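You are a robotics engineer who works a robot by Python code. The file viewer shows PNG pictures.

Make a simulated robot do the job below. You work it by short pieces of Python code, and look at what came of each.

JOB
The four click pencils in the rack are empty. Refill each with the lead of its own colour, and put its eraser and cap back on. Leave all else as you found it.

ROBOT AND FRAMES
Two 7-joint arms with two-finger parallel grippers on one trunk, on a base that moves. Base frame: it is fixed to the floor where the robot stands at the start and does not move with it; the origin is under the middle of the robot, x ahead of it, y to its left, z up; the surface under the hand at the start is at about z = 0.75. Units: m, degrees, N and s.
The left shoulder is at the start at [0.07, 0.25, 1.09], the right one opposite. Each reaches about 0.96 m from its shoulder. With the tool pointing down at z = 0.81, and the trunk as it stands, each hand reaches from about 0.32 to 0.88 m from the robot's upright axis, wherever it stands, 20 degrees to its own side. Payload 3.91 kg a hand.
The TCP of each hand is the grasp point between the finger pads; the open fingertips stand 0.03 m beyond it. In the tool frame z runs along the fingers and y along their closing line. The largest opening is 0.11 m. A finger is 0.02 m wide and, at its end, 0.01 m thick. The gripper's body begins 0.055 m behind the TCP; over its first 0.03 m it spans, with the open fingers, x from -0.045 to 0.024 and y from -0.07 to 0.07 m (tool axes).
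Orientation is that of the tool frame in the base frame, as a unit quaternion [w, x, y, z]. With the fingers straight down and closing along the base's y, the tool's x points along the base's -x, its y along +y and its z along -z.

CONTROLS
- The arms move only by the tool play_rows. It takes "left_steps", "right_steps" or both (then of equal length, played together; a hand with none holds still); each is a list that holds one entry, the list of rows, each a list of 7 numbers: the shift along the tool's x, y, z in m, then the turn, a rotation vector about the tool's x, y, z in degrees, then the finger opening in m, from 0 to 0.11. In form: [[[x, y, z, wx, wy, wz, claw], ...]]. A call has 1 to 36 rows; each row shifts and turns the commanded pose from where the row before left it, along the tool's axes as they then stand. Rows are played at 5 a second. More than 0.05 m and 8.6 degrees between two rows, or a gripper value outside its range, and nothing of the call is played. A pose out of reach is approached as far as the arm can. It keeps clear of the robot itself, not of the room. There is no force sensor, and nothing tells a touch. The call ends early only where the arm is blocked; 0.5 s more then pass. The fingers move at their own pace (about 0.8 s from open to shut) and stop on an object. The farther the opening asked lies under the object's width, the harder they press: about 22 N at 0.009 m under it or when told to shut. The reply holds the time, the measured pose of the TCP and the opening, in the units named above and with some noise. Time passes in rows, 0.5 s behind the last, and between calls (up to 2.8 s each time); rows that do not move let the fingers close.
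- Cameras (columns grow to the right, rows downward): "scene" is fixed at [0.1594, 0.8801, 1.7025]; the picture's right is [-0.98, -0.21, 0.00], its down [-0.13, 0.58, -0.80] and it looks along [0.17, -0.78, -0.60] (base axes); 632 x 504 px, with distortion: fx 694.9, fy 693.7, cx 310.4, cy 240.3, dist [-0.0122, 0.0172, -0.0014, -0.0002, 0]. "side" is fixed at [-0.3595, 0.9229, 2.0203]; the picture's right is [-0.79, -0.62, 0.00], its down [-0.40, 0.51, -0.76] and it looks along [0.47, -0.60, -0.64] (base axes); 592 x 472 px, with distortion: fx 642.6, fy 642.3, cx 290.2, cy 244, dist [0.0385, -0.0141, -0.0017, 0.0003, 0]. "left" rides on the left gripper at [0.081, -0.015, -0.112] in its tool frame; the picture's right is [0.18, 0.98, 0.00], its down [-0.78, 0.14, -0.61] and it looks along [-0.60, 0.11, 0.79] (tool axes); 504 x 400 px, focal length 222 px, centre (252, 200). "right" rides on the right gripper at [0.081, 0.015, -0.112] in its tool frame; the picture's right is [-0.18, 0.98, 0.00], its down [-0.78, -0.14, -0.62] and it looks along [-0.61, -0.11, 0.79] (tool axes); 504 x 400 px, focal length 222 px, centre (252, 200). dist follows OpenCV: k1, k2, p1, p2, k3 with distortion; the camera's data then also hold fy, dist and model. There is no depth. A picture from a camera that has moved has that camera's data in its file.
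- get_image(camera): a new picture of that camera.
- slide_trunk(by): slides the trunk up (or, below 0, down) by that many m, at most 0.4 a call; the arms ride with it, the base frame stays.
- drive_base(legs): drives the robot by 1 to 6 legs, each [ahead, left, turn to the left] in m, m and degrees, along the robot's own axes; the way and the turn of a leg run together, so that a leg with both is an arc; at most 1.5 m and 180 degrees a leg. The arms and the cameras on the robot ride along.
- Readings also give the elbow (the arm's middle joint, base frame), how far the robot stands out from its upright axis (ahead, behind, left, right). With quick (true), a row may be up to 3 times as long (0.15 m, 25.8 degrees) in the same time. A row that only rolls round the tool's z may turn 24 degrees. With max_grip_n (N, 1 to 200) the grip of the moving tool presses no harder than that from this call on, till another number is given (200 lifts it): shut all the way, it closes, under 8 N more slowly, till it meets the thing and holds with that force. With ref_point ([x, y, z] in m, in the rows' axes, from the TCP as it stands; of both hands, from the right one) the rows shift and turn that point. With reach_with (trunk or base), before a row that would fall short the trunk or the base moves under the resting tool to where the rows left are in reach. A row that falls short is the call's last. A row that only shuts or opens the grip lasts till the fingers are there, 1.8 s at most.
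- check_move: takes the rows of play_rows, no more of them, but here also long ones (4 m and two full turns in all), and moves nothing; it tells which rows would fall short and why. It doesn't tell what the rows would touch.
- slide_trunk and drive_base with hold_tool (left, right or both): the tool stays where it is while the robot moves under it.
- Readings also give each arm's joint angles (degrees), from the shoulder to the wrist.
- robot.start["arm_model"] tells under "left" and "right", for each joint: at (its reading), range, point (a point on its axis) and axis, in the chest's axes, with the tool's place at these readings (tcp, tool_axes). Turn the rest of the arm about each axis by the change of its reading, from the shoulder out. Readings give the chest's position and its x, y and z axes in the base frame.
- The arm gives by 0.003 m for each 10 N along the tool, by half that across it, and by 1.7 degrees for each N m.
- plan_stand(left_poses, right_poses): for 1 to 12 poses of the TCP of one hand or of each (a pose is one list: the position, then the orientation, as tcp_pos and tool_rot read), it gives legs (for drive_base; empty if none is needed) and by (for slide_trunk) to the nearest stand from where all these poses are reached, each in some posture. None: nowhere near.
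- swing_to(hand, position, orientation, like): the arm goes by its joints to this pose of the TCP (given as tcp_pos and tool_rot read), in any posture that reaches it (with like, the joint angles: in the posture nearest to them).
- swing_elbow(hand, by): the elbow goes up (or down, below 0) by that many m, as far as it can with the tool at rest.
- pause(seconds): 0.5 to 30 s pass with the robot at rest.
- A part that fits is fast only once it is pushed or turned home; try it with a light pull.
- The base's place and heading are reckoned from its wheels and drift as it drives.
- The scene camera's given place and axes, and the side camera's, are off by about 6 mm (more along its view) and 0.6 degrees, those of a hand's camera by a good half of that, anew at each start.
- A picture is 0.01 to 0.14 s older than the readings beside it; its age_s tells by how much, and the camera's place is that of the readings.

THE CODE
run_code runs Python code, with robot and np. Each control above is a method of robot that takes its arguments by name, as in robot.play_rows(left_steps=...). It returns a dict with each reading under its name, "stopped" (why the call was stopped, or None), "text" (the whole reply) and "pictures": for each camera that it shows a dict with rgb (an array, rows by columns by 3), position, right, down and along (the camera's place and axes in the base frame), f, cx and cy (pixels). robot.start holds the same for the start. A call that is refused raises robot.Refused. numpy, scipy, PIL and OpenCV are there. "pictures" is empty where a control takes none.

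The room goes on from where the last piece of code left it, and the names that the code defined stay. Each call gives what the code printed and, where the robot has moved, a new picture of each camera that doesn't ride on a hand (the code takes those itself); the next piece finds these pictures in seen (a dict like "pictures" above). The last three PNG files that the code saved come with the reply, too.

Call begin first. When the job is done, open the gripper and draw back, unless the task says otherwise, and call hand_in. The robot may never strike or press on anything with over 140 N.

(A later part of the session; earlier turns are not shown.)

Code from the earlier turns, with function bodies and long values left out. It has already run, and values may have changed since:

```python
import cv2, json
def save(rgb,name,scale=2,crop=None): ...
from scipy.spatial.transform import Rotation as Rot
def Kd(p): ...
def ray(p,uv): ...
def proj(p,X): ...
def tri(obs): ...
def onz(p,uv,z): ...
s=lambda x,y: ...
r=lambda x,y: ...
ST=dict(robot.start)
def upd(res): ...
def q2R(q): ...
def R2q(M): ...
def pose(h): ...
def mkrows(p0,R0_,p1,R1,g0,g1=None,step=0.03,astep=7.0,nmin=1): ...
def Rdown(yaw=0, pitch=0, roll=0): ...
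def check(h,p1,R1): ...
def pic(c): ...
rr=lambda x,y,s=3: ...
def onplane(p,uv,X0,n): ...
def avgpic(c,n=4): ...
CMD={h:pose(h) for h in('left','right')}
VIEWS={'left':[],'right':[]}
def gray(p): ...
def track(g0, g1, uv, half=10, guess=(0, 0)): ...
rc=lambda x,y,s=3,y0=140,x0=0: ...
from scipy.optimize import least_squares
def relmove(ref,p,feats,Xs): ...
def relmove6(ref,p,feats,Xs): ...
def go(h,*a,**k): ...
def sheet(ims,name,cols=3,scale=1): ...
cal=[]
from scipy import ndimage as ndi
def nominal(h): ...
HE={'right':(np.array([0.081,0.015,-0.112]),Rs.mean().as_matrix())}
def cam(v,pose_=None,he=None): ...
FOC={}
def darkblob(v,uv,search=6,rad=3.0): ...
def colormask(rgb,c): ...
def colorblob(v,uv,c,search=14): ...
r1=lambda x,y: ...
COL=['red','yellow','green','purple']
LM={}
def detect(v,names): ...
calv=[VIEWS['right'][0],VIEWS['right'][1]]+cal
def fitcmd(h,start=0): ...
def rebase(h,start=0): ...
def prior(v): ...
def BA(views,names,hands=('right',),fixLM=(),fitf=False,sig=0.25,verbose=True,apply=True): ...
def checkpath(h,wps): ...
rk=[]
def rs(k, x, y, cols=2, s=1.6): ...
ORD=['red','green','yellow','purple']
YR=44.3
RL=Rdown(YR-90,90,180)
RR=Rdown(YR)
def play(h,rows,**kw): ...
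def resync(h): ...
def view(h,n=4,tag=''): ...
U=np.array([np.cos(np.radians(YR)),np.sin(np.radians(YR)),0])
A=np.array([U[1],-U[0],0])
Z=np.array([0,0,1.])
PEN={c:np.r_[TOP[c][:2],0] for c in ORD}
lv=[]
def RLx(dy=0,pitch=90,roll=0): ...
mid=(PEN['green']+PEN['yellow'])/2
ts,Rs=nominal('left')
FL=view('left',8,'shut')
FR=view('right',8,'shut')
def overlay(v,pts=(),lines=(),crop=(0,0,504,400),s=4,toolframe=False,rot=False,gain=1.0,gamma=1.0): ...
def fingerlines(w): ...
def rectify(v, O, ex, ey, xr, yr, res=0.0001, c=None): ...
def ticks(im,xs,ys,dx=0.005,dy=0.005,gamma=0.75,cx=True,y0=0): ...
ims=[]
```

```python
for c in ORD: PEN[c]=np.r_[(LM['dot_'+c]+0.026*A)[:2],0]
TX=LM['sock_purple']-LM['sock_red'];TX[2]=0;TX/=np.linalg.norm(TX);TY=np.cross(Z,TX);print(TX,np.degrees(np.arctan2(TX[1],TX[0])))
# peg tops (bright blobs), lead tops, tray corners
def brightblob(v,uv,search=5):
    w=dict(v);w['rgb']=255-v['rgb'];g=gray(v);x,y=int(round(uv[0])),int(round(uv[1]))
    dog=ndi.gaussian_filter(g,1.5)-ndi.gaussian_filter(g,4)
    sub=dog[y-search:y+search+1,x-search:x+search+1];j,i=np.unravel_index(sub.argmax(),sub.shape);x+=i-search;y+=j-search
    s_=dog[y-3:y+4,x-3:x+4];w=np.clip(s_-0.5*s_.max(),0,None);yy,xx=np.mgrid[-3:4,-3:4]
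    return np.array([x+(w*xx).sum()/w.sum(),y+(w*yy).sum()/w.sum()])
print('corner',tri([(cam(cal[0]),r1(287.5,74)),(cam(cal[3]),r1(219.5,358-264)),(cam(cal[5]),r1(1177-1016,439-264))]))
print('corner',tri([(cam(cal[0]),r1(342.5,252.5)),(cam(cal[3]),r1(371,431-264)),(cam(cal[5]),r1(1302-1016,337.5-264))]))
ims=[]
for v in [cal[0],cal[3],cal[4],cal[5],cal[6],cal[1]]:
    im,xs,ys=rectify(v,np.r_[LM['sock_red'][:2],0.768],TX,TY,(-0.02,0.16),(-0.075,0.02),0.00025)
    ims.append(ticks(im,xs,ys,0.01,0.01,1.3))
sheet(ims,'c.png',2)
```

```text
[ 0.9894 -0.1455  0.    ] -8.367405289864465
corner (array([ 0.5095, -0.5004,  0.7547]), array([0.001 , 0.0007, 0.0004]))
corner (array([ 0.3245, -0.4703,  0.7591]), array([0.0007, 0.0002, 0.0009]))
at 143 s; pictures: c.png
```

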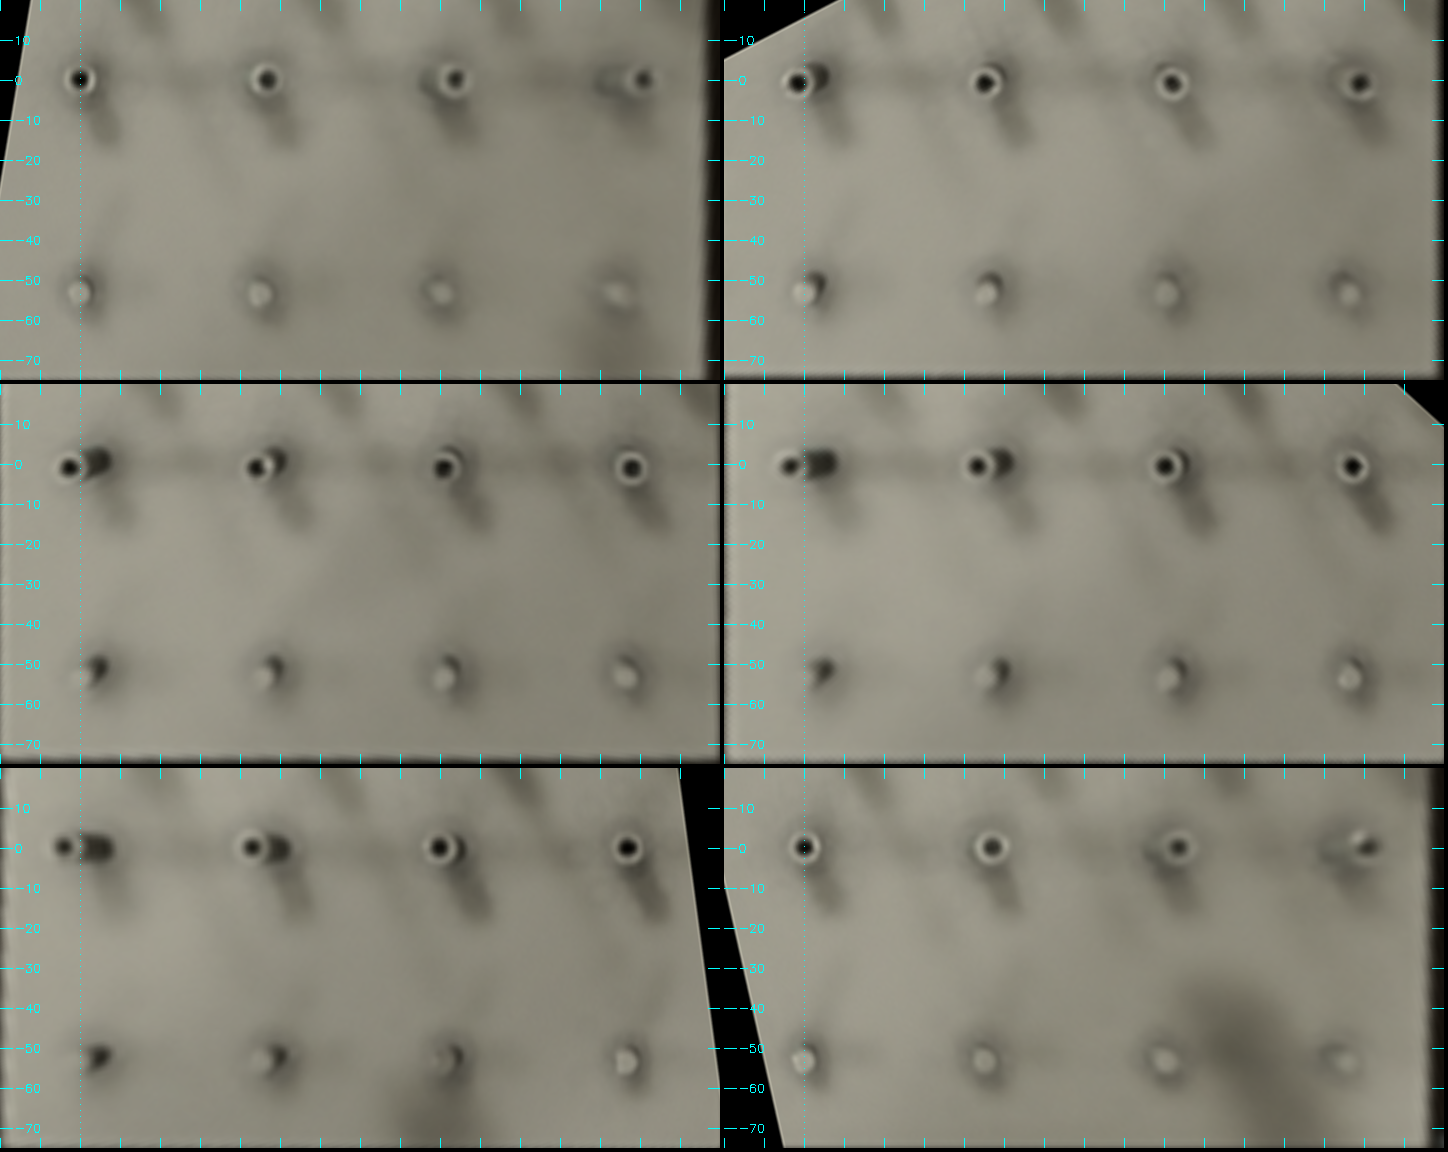

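```python
SOCK={c:LM['sock_'+c].copy() for c in COL}
PEG={c:np.r_[(SOCK[c]-0.0533*TY)[:2],0.766] for c in COL}
HOL={c:np.r_[(SOCK[c]+0.0533*TY)[:2],0] for c in COL}
ims=[]
for c,v,ex in [('red',cal[5],-TY),('red',cal[4],TY),('yellow',cal[6],TY),('green',cal[9],-TY),('purple',cal[9],-TY),('purple',cal[1],-TY),('purple',cal[3],TX),('green',cal[2],TX),('yellow',cal[5],TX),('red',VIEWS['right'][1],TX)]:
    cc=cam(v);d=HOL[c]-cc['position'];d[2]=0;d/=np.linalg.norm(d);ex=np.cross(d,Z)
    ims.append(ticks(*rectify(v,HOL[c],ex,Z,(-0.01,0.01),(0.745,0.85),0.00013),gamma=1))
sheet(ims,'c.png',10)
```

```text
at 143 s; pictures: c.png
```

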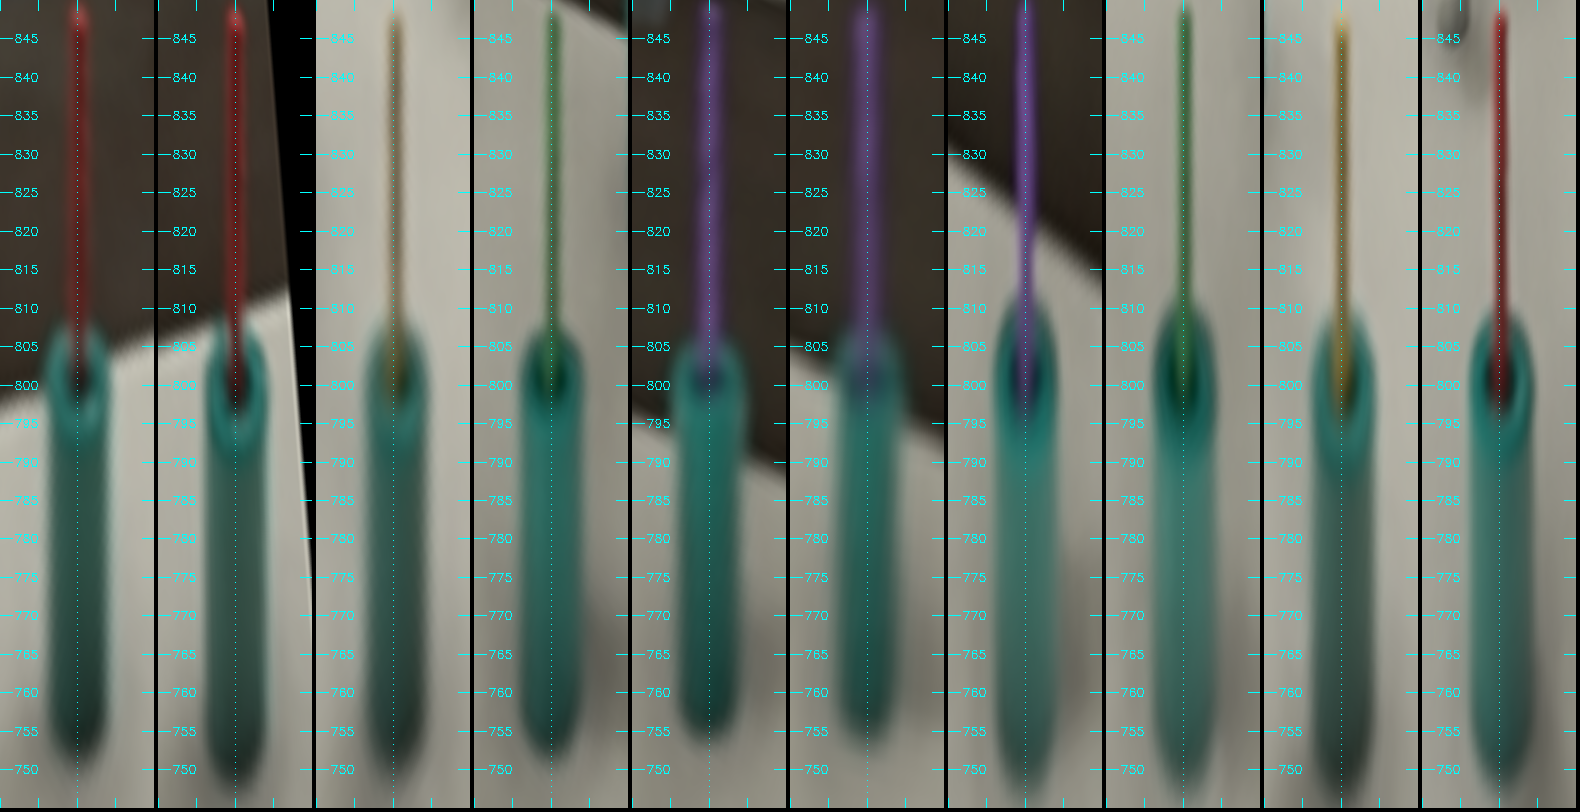

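```python
ims=[]
for v in (FL,FR):
    im,xs,ys=rectify(v,(0.01,0,0),(0,1,0),(0,0,1),(-0.025,0.025),(-0.04,0.04),0.0001,c=cam(v,(np.zeros(3),np.eye(3))))
    ims.append(ticks(im,xs,ys))
sheet(ims,'c.png',2)
ZL=0.842
go('left',PEN['red']-0.06*A+ZL*Z,RL,g=0.034,hold=4)
v=view('left');v['obs']={}
sheet([ticks(*rectify(v,PEN['red'],-U,Z,(-0.04,0.04),(0.78,0.925),0.00016))],'l.png',1)
print(ST['text'])
```

```text
left at [0.48   0.1321 0.8423] err mm [-0.1  0.7  0.3] ang [-0.01  0.18 -0.32] w 0.0338 t 143.8
time_s: 143.8
left_tcp_pos: [0.48, 0.1321, 0.8423]
left_tool_rot: [0.277, 0.652, -0.276, 0.65]
left_gripper_width: 0.0338
left_joint angles: [33.0, 61.9, -72.5, 128.7, -66.4, -22.6, -62.7]
left_elbow: [0.1884, 0.5941, 0.9188]
right_tcp_pos: [0.4499, -0.1993, 1.0014]
right_tool_rot: [0.001, -0.001, 1.0, -0.003]
right_gripper_width: 0.0
right_joint angles: [92.1, 49.8, -74.6, 124.8, -79.4, 103.3, -103.9]
right_elbow: [0.3431, -0.5425, 1.1058]
left joints allow a turn about the tool's z of: [120.0, -360.0]
trunk travel left (down, up): [-0.525, 0.415]
robot x, y, heading: [-0.0016, -0.0021, 0.3]
stands out: [0.521, 0.29, 0.669, 0.619]
chest position: [0.0041, 0.0001, 1.09]
chest axes: [[1.0, -0.0001, -0.003], [0.0001, 1.0, -0.0002], [0.003, 0.0002, 1.0]]
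at 144 s; pictures: scene, side, c.png, l.png
```

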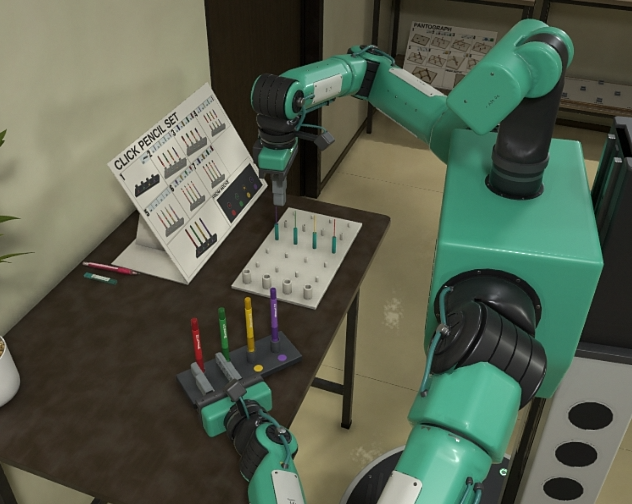

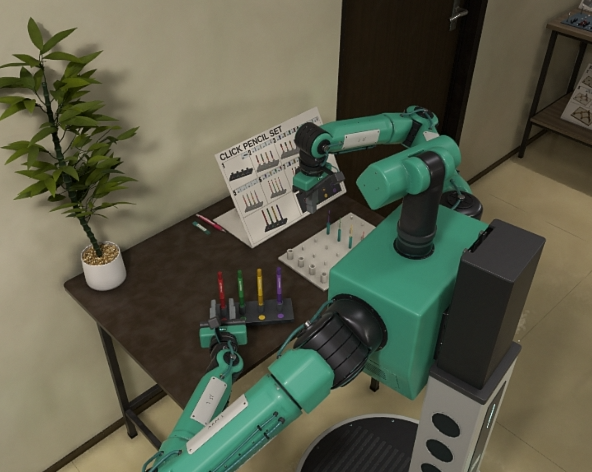

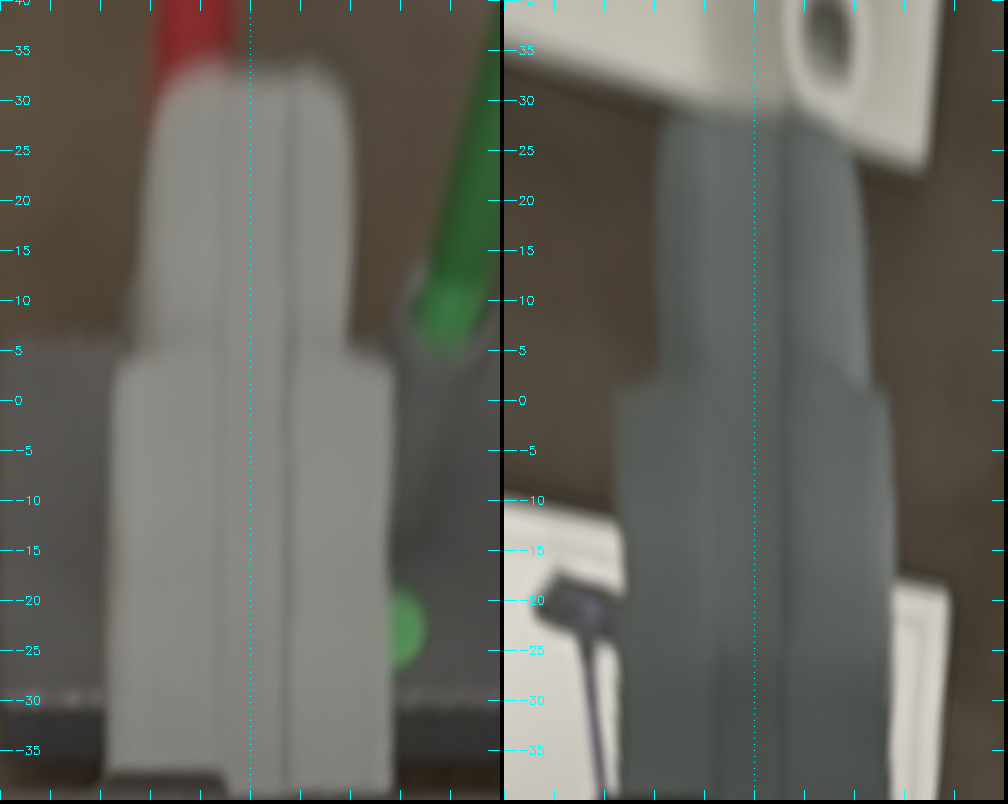

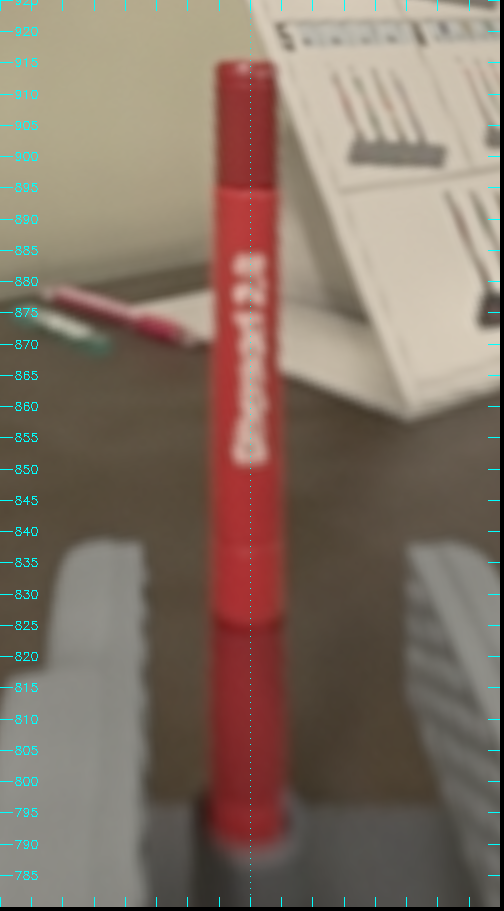

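```python
def profile(v,O,ex,ey,xr,yr,c=None,res=0.00005):
    im,xs,ys=rectify(v,O,ex,ey,xr,yr,res,c);return im.mean(0),xs
def edges(v,O,ex,ey,yr,r,win=0.003,c=None,x0=0.0):
    P,xs=profile(v,O,ex,ey,(x0-r-win-0.002,x0+r+win+0.002),yr,c)
    G=np.linalg.norm(ndi.gaussian_filter1d(P,4,axis=0,order=1),axis=1);out=[]
    for e in(x0-r,x0+r):
        m=np.abs(xs-e)<min(win,r*0.95);i=np.argmax(G*m);w=np.clip(G-0.7*G[i],0,None)*(np.abs(xs-xs[i])<0.001);out.append((w*xs).sum()/w.sum())
    return (out[0]+out[1])/2,out[1]-out[0]
I0=(np.zeros(3),np.eye(3))
def tcam(v): return cam(v,I0)
def left_lateral(v,zt=0.010,xr=(0.042,0.05)):
    return edges(v,(0,0,zt),(0,1,0),(1,0,0),xr,0.005,c=tcam(v))
def left_grab(c):
    go('left',PEN[c]-0.06*A+ZL*Z,RL,g=0.034)
    p=PEN[c]-0.010*A+ZL*Z
    go('left',p,RL,step=0.015,hold=3)
    for i in range(5):
        v=view('left',3);y,w=left_lateral(v);y2,w2=left_lateral(v,xr=(0.058,0.066));print('barrel y,w',round(y*1e3,2),round(w*1e3,2),'cap',round(y2*1e3,2),round(w2*1e3,2))
        e=y-0.0002
        if abs(e)<0.0004:break
        p=p+0.8*e*RL[:,1];go('left',p,hold=3)
    return v
v0=left_grab('red')
go('left',g=0.016,hold=3)
v1=view('left');print(left_lateral(v1))
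go('left',g=0.0,hold=8,max_grip_n=15)
v2=view('left');print(left_lateral(v2))
sheet([ticks(*rectify(v,(0,0,0.01),(0,1,0),(1,0,0),(-0.025,0.025),(-0.02,0.085),0.00012,c=tcam(v)),y0=ZL) for v in(v0,v1,v2)],'l.png',3)
```

```text
left at [0.4799 0.1323 0.8424] err mm [-0.2  0.9  0.4] ang [-0.01  0.18 -0.32] w 0.0338 t 144.5
left at [0.5152 0.0962 0.8419] err mm [ 0.2  0.6 -0.1] ang [ 0.09 -0.21 -0.25] w 0.0338 t 146.0
barrel y,w -1.14 10.36 cap -1.22 10.17
left at [0.5155 0.0951 0.8424] err mm [-0.3 -1.2  0.4] ang [ 0.01 -0.18 -0.18] w 0.0338 t 146.9
barrel y,w -0.52 10.37 cap -0.62 10.15
left at [0.5154 0.096  0.8434] err mm [-0.8 -0.7  1.4] ang [ 0.09 -0.21 -0.25] w 0.0338 t 147.8
barrel y,w 0.21 10.39 cap 0.09 10.13
left at [0.5163 0.0956 0.8417] err mm [ 0.1 -1.1 -0.3] ang [ 0.09 -0.21 -0.4 ] w 0.0159 t 149.0
(np.float64(0.00047934226671075006), np.float64(0.010329581254164482))
left at [0.5164 0.0953 0.8419] err mm [ 0.2 -1.4 -0.1] ang [ 0.07 -0.03  0.19] w 0.0105 t 151.4
(np.float64(-0.0003948345919558274), np.float64(0.010340430093106904))
at 151 s; pictures: scene, side, l.png
```

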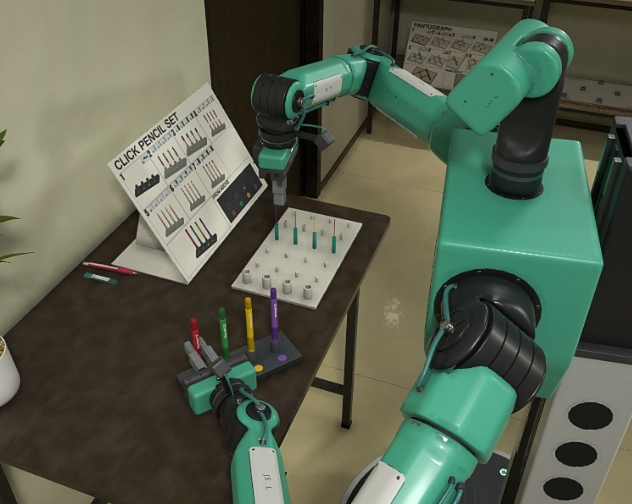

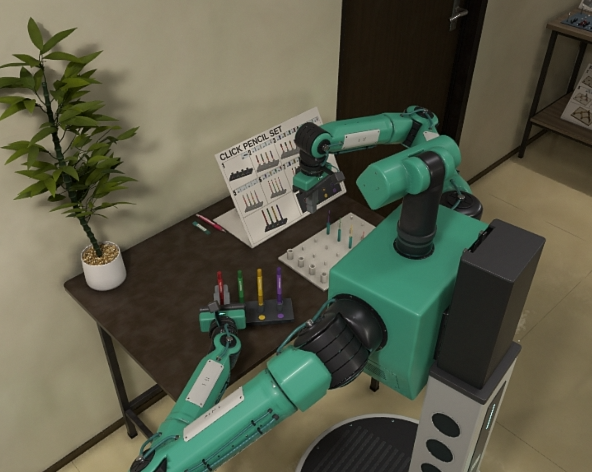

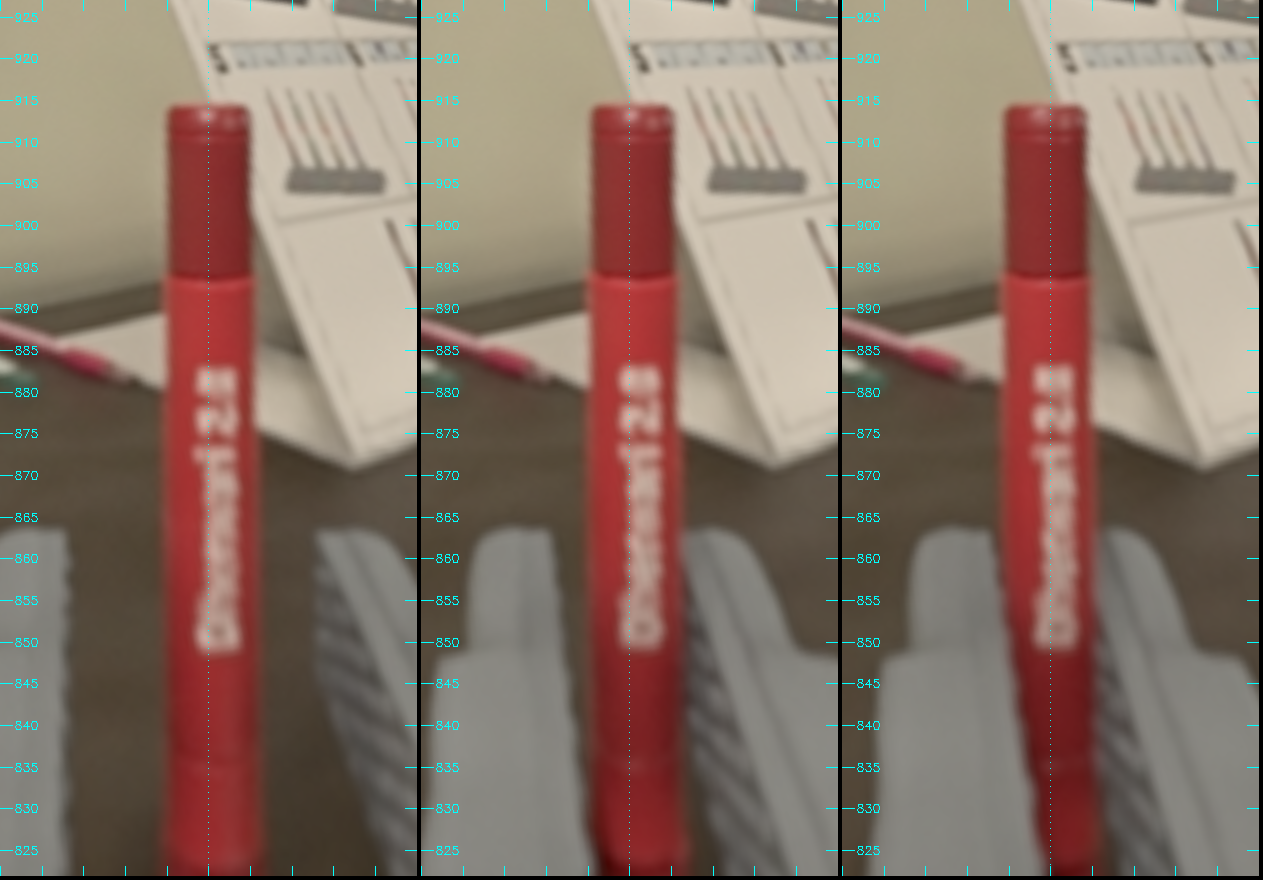

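```python
rebase('right')
YL0=-0.0004
go('right',[0.46,-0.08,1.01],Rdown(30),g=0.026)
go('right',PEN['red']+1.0*Z,RR)
go('right',PEN['red']+0.95*Z,RR,step=0.015,hold=3)
def both(c,n=3,zr=(0.875,0.935),name='b.png',res=0.00008,show=True):
    vl=view('left',n);vr=view('right',n)
    if show:
        a=ticks(*rectify(vl,PEN[c],-U,Z,(-0.018,0.018),zr,res))
        b=ticks(*rectify(vr,PEN[c],A,Z,(-0.022,0.022),zr,res))
        sheet([a,b],name,2)
    return vl,vr
vl,vr=both('red')
save(np.rot90(vr['rgb'],2),'r.png',5,(150,170,360,350))
print(edges(vr,PEN['red'],A,Z,(0.897,0.906),0.005),edges(vl,PEN['red'],-U,Z,(0.897,0.906),0.005))
print(ST['text'])
```

```text
right 22 rot [-0.0996 -0.0544  0.0709] sd [0.1862 0.1507 0.1282] pos sd mm [0.9607 0.7569 0.8238] offset at last [-0.1201  0.1891 -0.1031]
right at [ 0.4599 -0.0795  1.0103] err mm [-0.1  0.5  0.3] ang [-0.16 -0.28  0.02] w 0.026 t 153.4
right at [0.5231 0.0888 1.0018] err mm [1.1 0.4 1.8] ang [ 0.    0.   -0.14] w 0.026 t 155.2
right at [0.5228 0.0874 0.9509] err mm [ 0.8 -1.   0.9] ang [ 0.04 -0.11 -0.14] w 0.026 t 156.6
(np.float64(-0.0002667584122288671), np.float64(0.01086772526245203)) (np.float64(-0.0017681755116038431), np.float64(0.010072459476138159))
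time_s: 156.6
left_tcp_pos: [0.5163, 0.0958, 0.8419]
left_tool_rot: [0.275, 0.651, -0.272, 0.653]
left_gripper_width: 0.0105
left_joint angles: [40.0, 54.9, -76.0, 124.6, -55.2, -24.0, -72.1]
left_elbow: [0.2302, 0.5667, 0.9007]
right_tcp_pos: [0.5228, 0.0874, 0.9509]
right_tool_rot: [0.001, -0.376, 0.927, 0.0]
right_gripper_width: 0.026
right_joint angles: [92.2, 6.9, -84.3, 92.1, -87.9, 95.7, -138.8]
right_elbow: [0.4685, -0.2784, 1.1038]
right joints allow a turn about the tool's z of: [310.0, -30.0]
trunk travel left (down, up): [-0.525, 0.415]
robot x, y, heading: [-0.0016, -0.0021, 0.3]
stands out: [0.579, 0.29, 0.642, 0.337]
chest position: [0.0032, 0.0013, 1.0863]
chest axes: [[1.0, 0.0, -0.0036], [0.0, 1.0, -0.0011], [0.0036, 0.0011, 1.0]]
at 157 s; pictures: scene, side, b.png, r.png
```

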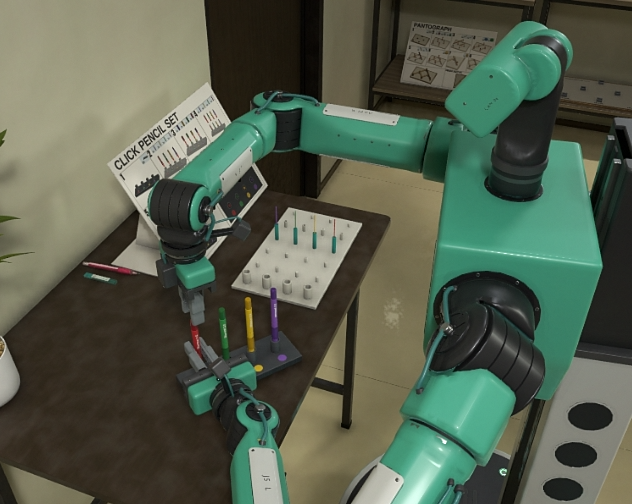

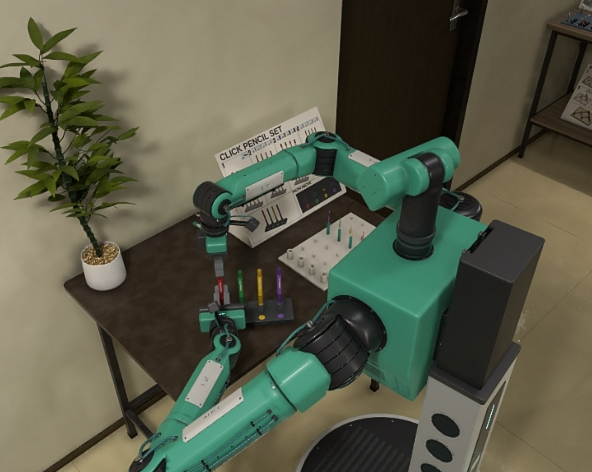

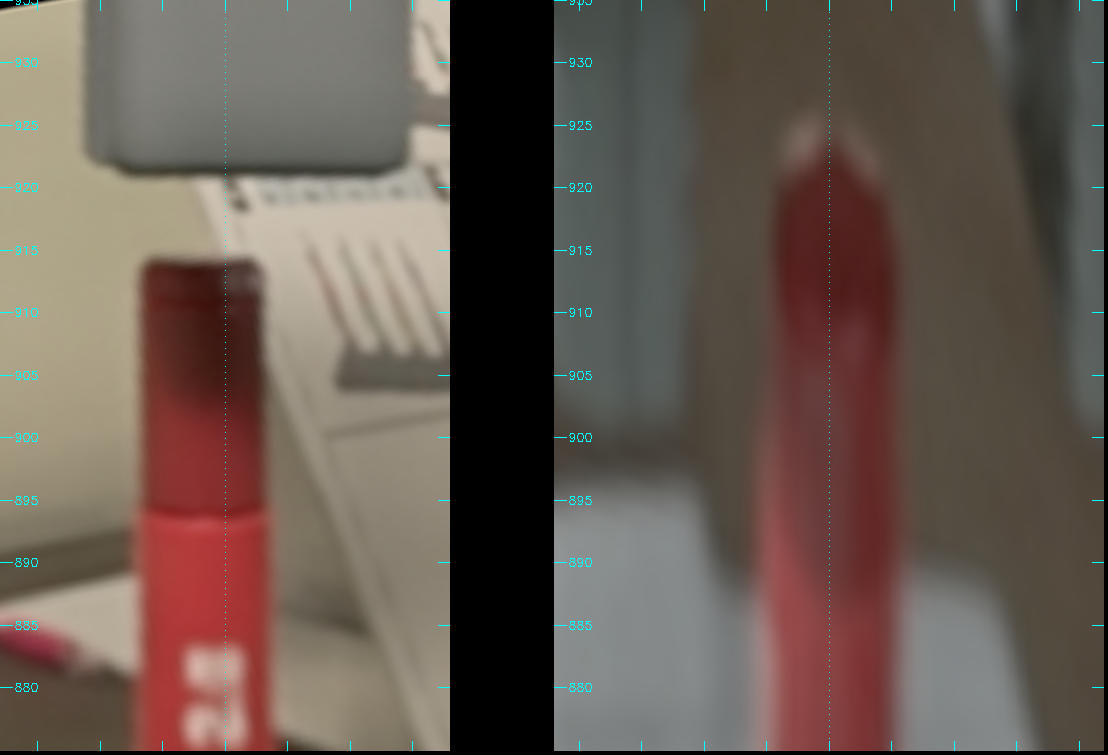

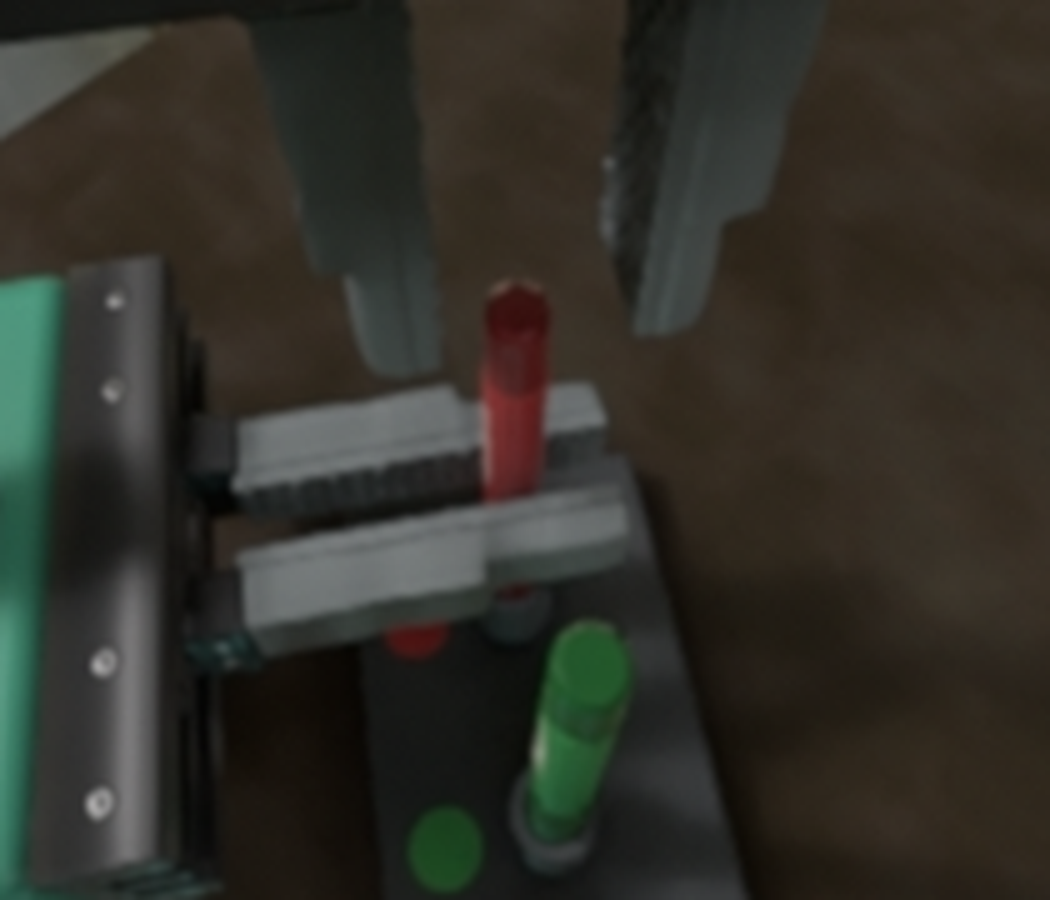

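```python
def cedges(v,col,O,ex,ey,yr,xr=(-0.009,0.009),c=None,frac=0.5):
    P,xs=profile(v,O,ex,ey,xr,yr,c)
    m=colormask(P,col) if isinstance(col,str) else col(P)
    i=np.argmax(ndi.gaussian_filter1d(m,10));out=[]
    for sg in(-1,1):
        j=i;bg=m[:10].mean() if sg<0 else m[-10:].mean();th=bg+frac*(m[i]-bg)
        while 0<j<len(m)-1 and m[j]>th:j+=sg
        out.append(xs[j])
    return (out[0]+out[1])/2,out[1]-out[0]
def r_lat(v,col,zr,r=0.005,x=0.0,span=0.004):
    # y (right tool frame) of an upright thing, between tool z = zr
    a=edges(v,(x,0,0),(0,1,0),(0,0,1),zr,r,c=tcam(v));b=cedges(v,col,(x,0,0),(0,1,0),(0,0,1),zr,(-r-span,r+span),c=tcam(v))
    return np.round(np.array(a+b)*1000,2)
def l_im(vl,zr,xr=(-0.018,0.018),res=0.00008,gamma=0.75):
    return ticks(*rectify(vl,(0,YL0,0.010),(0,1,0),(1,0,0),xr,(zr[0]-ZL,zr[1]-ZL),res,c=tcam(vl)),y0=ZL,gamma=gamma)
def r_im(vr,zr=(0.0,0.06),xr=(-0.018,0.018),res=0.00008,gamma=0.65):
    return ticks(*rectify(vr,(0,0,0),(0,-1,0),(0,0,-1),xr,(-zr[1],-zr[0]),res,c=tcam(vr)),gamma=gamma)
def both(zr=(0.875,0.935),rz=(0.0,0.06),n=3,name='b.png'):
    vl=view('left',n);vr=view('right',n)
    if name:sheet([l_im(vl,zr),r_im(vr,rz)],name,2)
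    return vl,vr
ZCAP=0.9335
p=PEN['red']+ZCAP*Z+0.0005*U
go('right',p,RR,step=0.01,hold=3)
for i in range(5):
    vl,vr=both(name=None);m=r_lat(vr,'red',(0.016,0.026));print(m)
    e=(m[0]+m[2])/2*1e-3
    if abs(e)<0.0004:break
    p=p+0.8*e*RR[:,1];go('right',p,hold=3)
a=[l_im(vl,(0.875,0.935)),r_im(vr)]
go('right',g=0.0,hold=8,max_grip_n=15)
vl,vr=both(name=None);print(r_lat(vr,'red',(0.016,0.026)))
sheet(a+[l_im(vl,(0.875,0.935)),r_im(vr)],'a.png',4)
go('right',p+0.005*Z,step=0.001,hold=3)
vl,vr=both()
```

```text
right at [0.5238 0.0893 0.9343] err mm [1.4 0.5 0.8] ang [ 0.15 -0.06  0.01] w 0.026 t 157.7
[0.76 9.97 0.55 9.4 ]
right at [0.5239 0.0893 0.9344] err mm [1.9 0.2 0.9] ang [ 0.04 -0.11 -0.14] w 0.026 t 158.6
[ 0.79 10.21  0.65  9.2 ]
right at [0.5229 0.0891 0.9349] err mm [ 1.3 -0.4  1.4] ang [ 0.04 -0.11 -0.14] w 0.026 t 159.5
[-0.55 10.19 -0.8   9.4 ]
right at [0.5229 0.0891 0.9349] err mm [ 0.9 -0.1  1.4] ang [ 0.04 -0.11 -0.14] w 0.026 t 160.4
[-0.46 10.26 -0.65  9.5 ]
right at [0.5236 0.0886 0.9344] err mm [ 1.3 -0.2  0.9] ang [ 0.04 -0.11 -0.14] w 0.026 t 161.3
[0.42 9.99 0.57 9.45]
right at [0.5236 0.0886 0.9344] err mm [ 1.6 -0.5  0.9] ang [ 0.04 -0.11 -0.14] w 0.026 t 162.2
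right at [0.524  0.0907 0.9344] err mm [2.  1.6 0.9] ang [-0.09  0.21 -0.14] w 0.0101 t 165.1
[-2.58 11.86 -0.98  8.55]
right at [0.5235 0.089  0.9392] err mm [ 1.5 -0.1  0.7] ang [-0.19  0.17 -0.14] w 0.0101 t 167.4
at 167 s; pictures: scene, side, a.png, b.png
```

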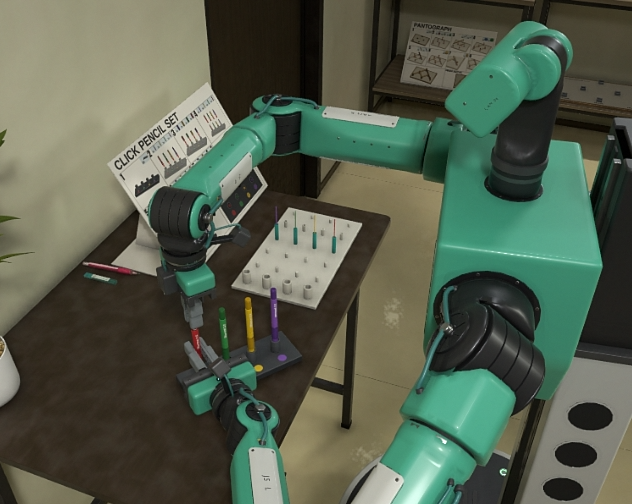

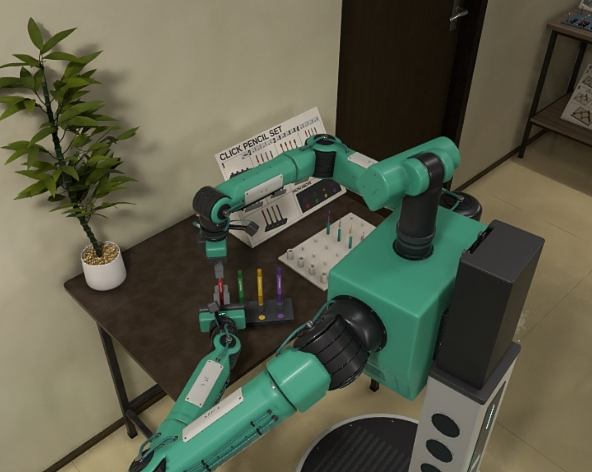

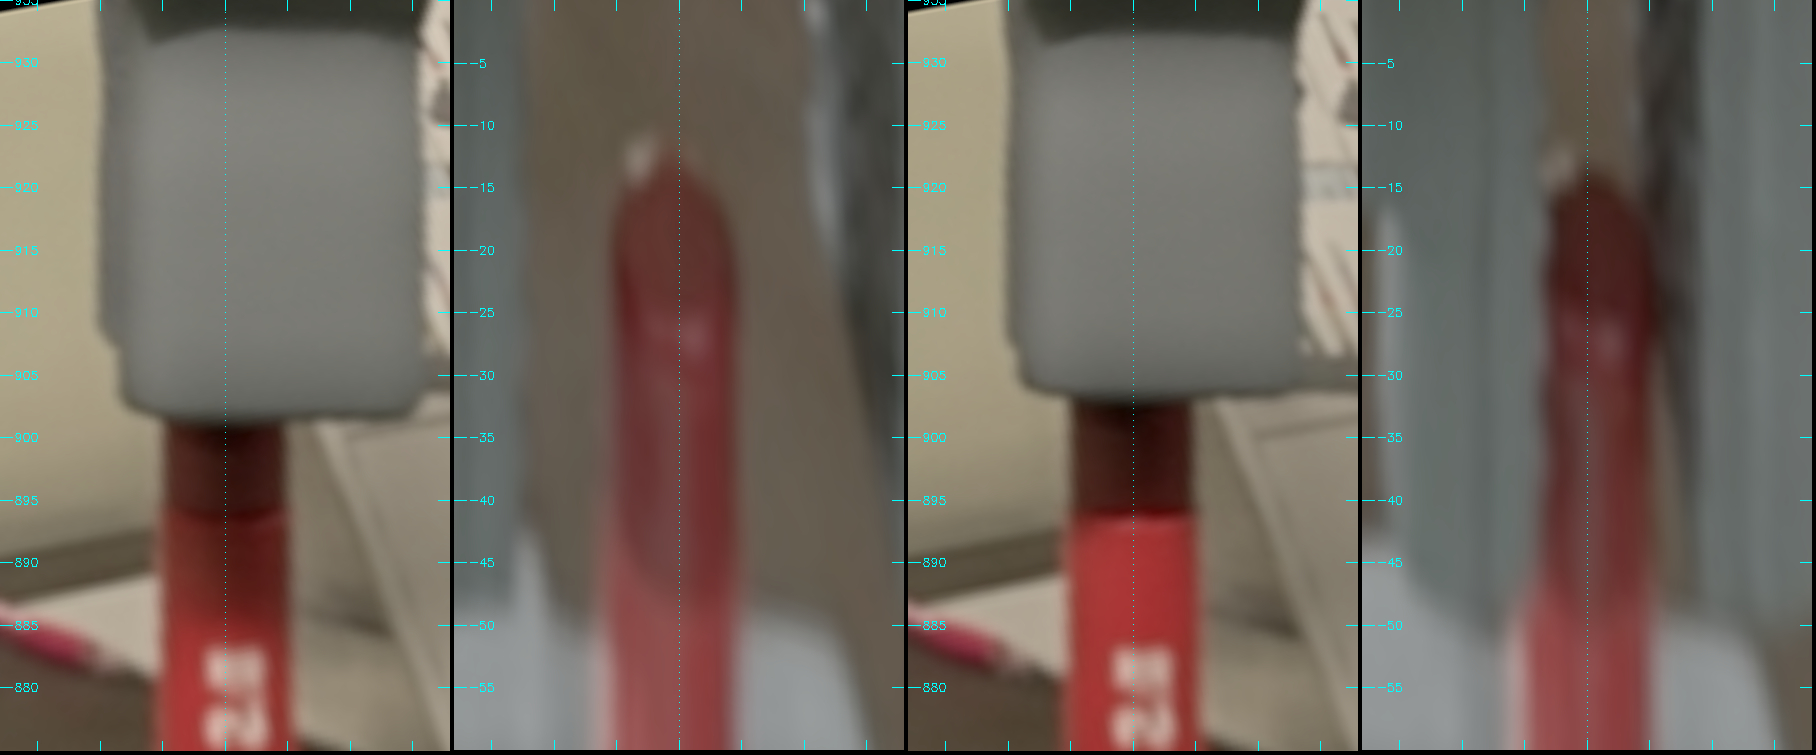

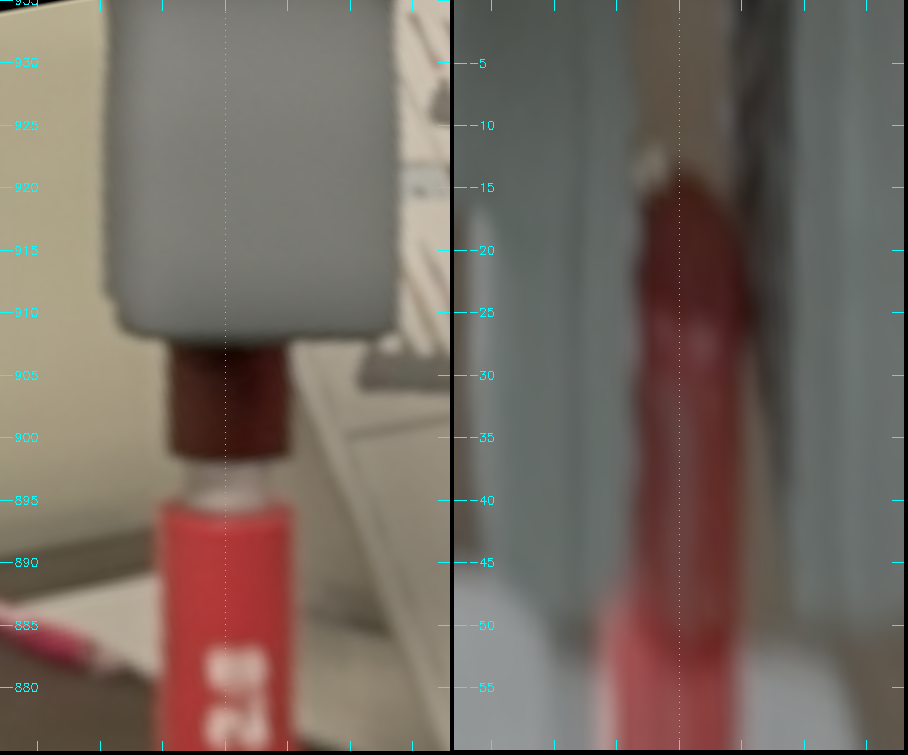

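```python
p=CMD['right'][0]+0.0006*RR[:,1]
go('right',p+0.008*Z,step=0.002,hold=2)
vl,vr=both(name='a.png')
go('right',p+0.022*Z,step=0.003,hold=3)
vl,vr=both(rz=(0.02,0.08))
CAPOFF_red=(vl,vr)
save(vl['rgb'],'l.png',8,(230,0,330,110))
```

```text
right at [0.5223 0.0886 0.9467] err mm [ 0.7 -1.   0.2] ang [-0.06 -0.15 -0.25] w 0.0101 t 169.3
right at [0.5223 0.0912 0.9611] err mm [0.7 1.6 0.6] ang [ 0.04 -0.11 -0.1 ] w 0.0101 t 171.6
at 172 s; pictures: scene, side, a.png, b.png, l.png
```

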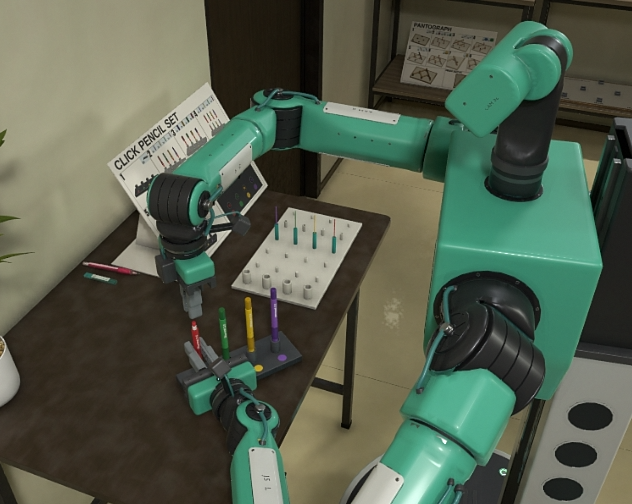

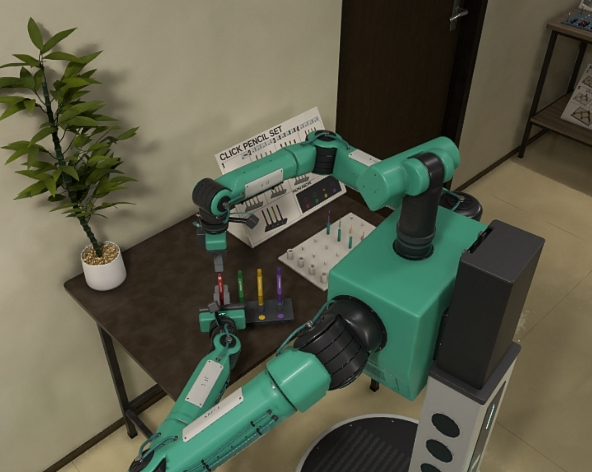

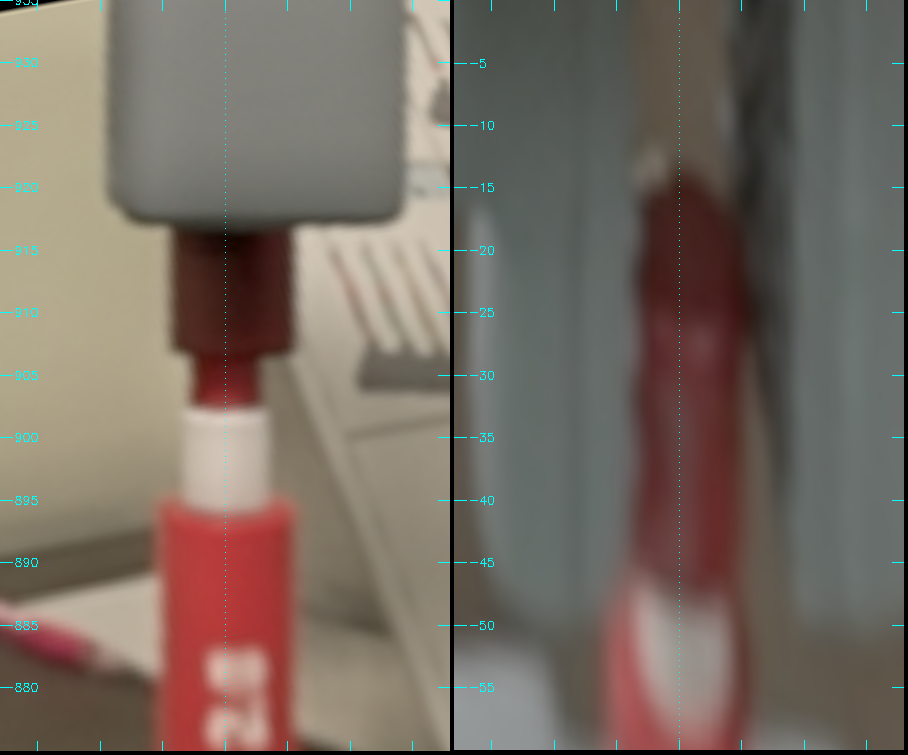

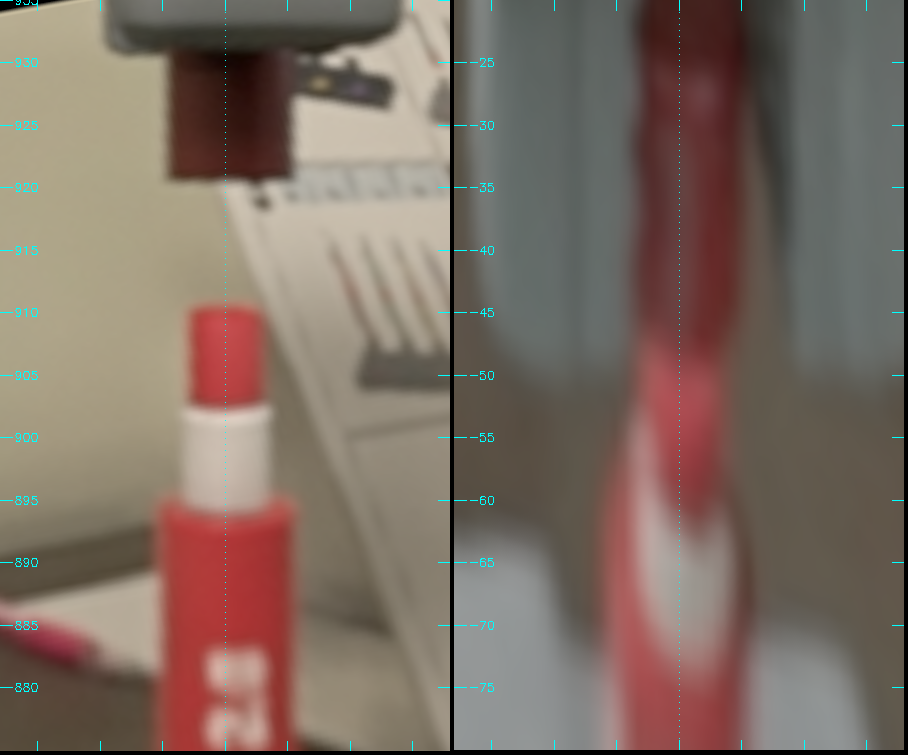

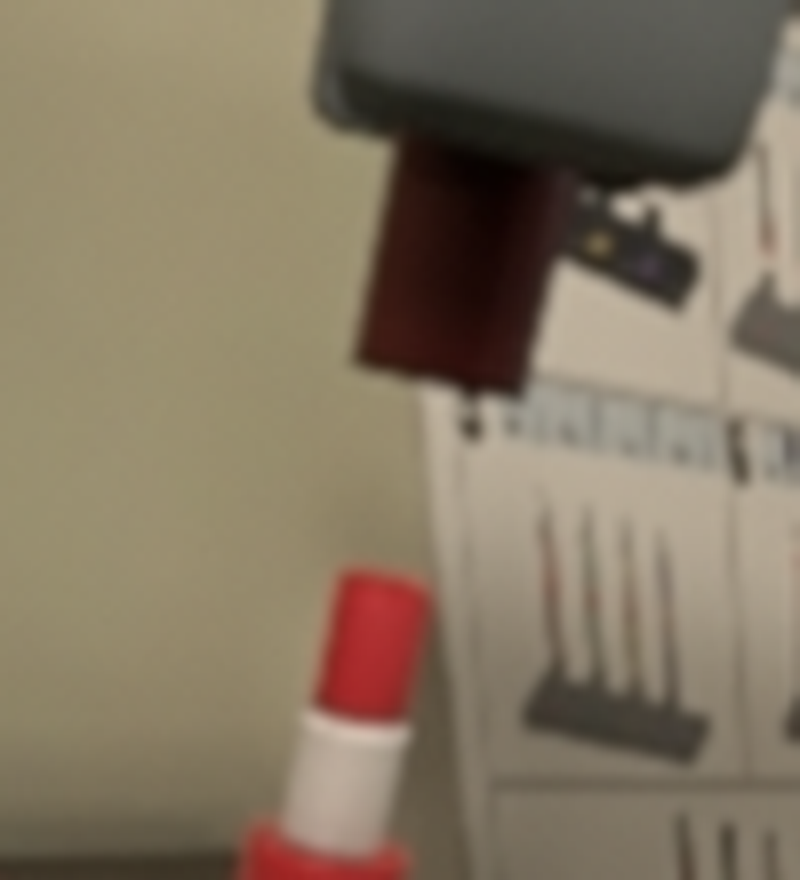

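```python
def locate(v,names,sig=0.12,verbose=True):
    v.pop('pose',None);pr=prior(v);v['pose']=pr[:2]
    obs=detect(v,names);t,Rc=HE[v['hand']];ff=FOC.get(v['hand'],221.5)
    def f(x,obs):
        p=pr[0]+x[:3]*1e-3;Rm=Rot.from_rotvec(np.radians(x[3:])).as_matrix()@pr[1];M=Rm@Rc;o=p+Rm@t;res=[]
        for n,u in obs.items():
            Xc=M.T@(LM[n]-o);res+=[(Xc[0]/Xc[2]*ff+251.5-u[0])/sig,(Xc[1]/Xc[2]*ff+199.5-u[1])/sig]
        return np.r_[res,x[:3]/0.6,x[3:]/0.12]
    while True:
        o=least_squares(f,np.zeros(6),args=(obs,),loss='soft_l1')
        e=np.abs(o.fun[:-6]).reshape(-1,2).max(1)*sig if obs else np.zeros(1)
        if e.max()>0.45: obs.pop(list(obs)[int(e.argmax())])
        else:break
    x=o.x;v['obs']=obs;v['pose']=(pr[0]+x[:3]*1e-3,Rot.from_rotvec(np.radians(x[3:])).as_matrix()@pr[1])
    if verbose:print(' locate',len(obs),[k[:6] for k in obs],'maxres',e.max().round(2),'corr',x.round(2))
    return v['pose']
TRAYLM=['sock_'+c for c in COL]+['card_'+c for c in COL]
RT=Rdown(-8.4)
def to_tray(xy,z):
    p=CMD['right'][0]
    go('right',np.r_[p[:2],max(p[2],z,1.0)],hold=0,verbose=False)
    go('right',[0.44,-0.2,max(1.0,z)],Rdown(10),hold=0,verbose=False,step=0.04)
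    go('right',np.r_[xy[:2],max(z,0.93)],RT,hold=0,verbose=False,step=0.04)
    go('right',np.r_[xy[:2],z],RT,step=0.02,hold=3)
def to_pen(c,z,zt=1.0):
    p=CMD['right'][0];zt=max(z,zt)
    go('right',np.r_[p[:2],max(p[2],0.93,zt-0.05)],hold=0,verbose=False,step=0.025)
    go('right',[0.44,-0.2,zt],Rdown(10),hold=0,verbose=False,step=0.04)
    go('right',np.r_[PEN[c][:2],zt],RR,hold=0,verbose=False,step=0.04)
    go('right',np.r_[PEN[c][:2],z],RR,step=0.015,hold=3)
CAPZ=0.0398
to_tray(PEG['red'],0.766+0.014+CAPZ)
v=view('right');pp=locate(v,TRAYLM)
print('cap bottom rel peg',(pp[0]+pp[1]@[0,0,CAPZ]-PEG['red'])*1000)
def circ(Cn,r,ex=(1,0,0),ey=(0,1,0)): return [np.array(Cn)+r*(np.cos(a)*np.array(ex)+np.sin(a)*np.array(ey)) for a in np.linspace(0,2*np.pi,25)]
tw=lambda pp,q:pp[0]+pp[1]@np.array(q)
save(overlay(v,[LM[k] for k in TRAYLM[:4]],[circ(PEG['red'],0.003),circ(PEG['red']-0.008*Z,0.003),circ(tw(pp,[0,0,CAPZ]),0.005),circ(tw(pp,[0,0,CAPZ-0.0195]),0.005)],(200,90,330,220),8,rot=True,gamma=0.8),'r.png',1)
save(overlay(v,[],[],(200,90,330,220),8,rot=True,gamma=0.8),'r2.png',1)
```

```text
right at [ 0.3511 -0.45    0.82  ] err mm [-1.6  0.8  0.2] ang [-0.02 -0.23  0.02] w 0.0101 t 181.0
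 locate 2 ['sock_r', 'sock_y'] maxres 0.05 corr [ 0.35  1.36  0.21  0.02 -0.02  0.04]
cap bottom rel peg [ 0.0475  1.573  14.2611]
at 181 s; pictures: scene, side, r.png, r2.png
```

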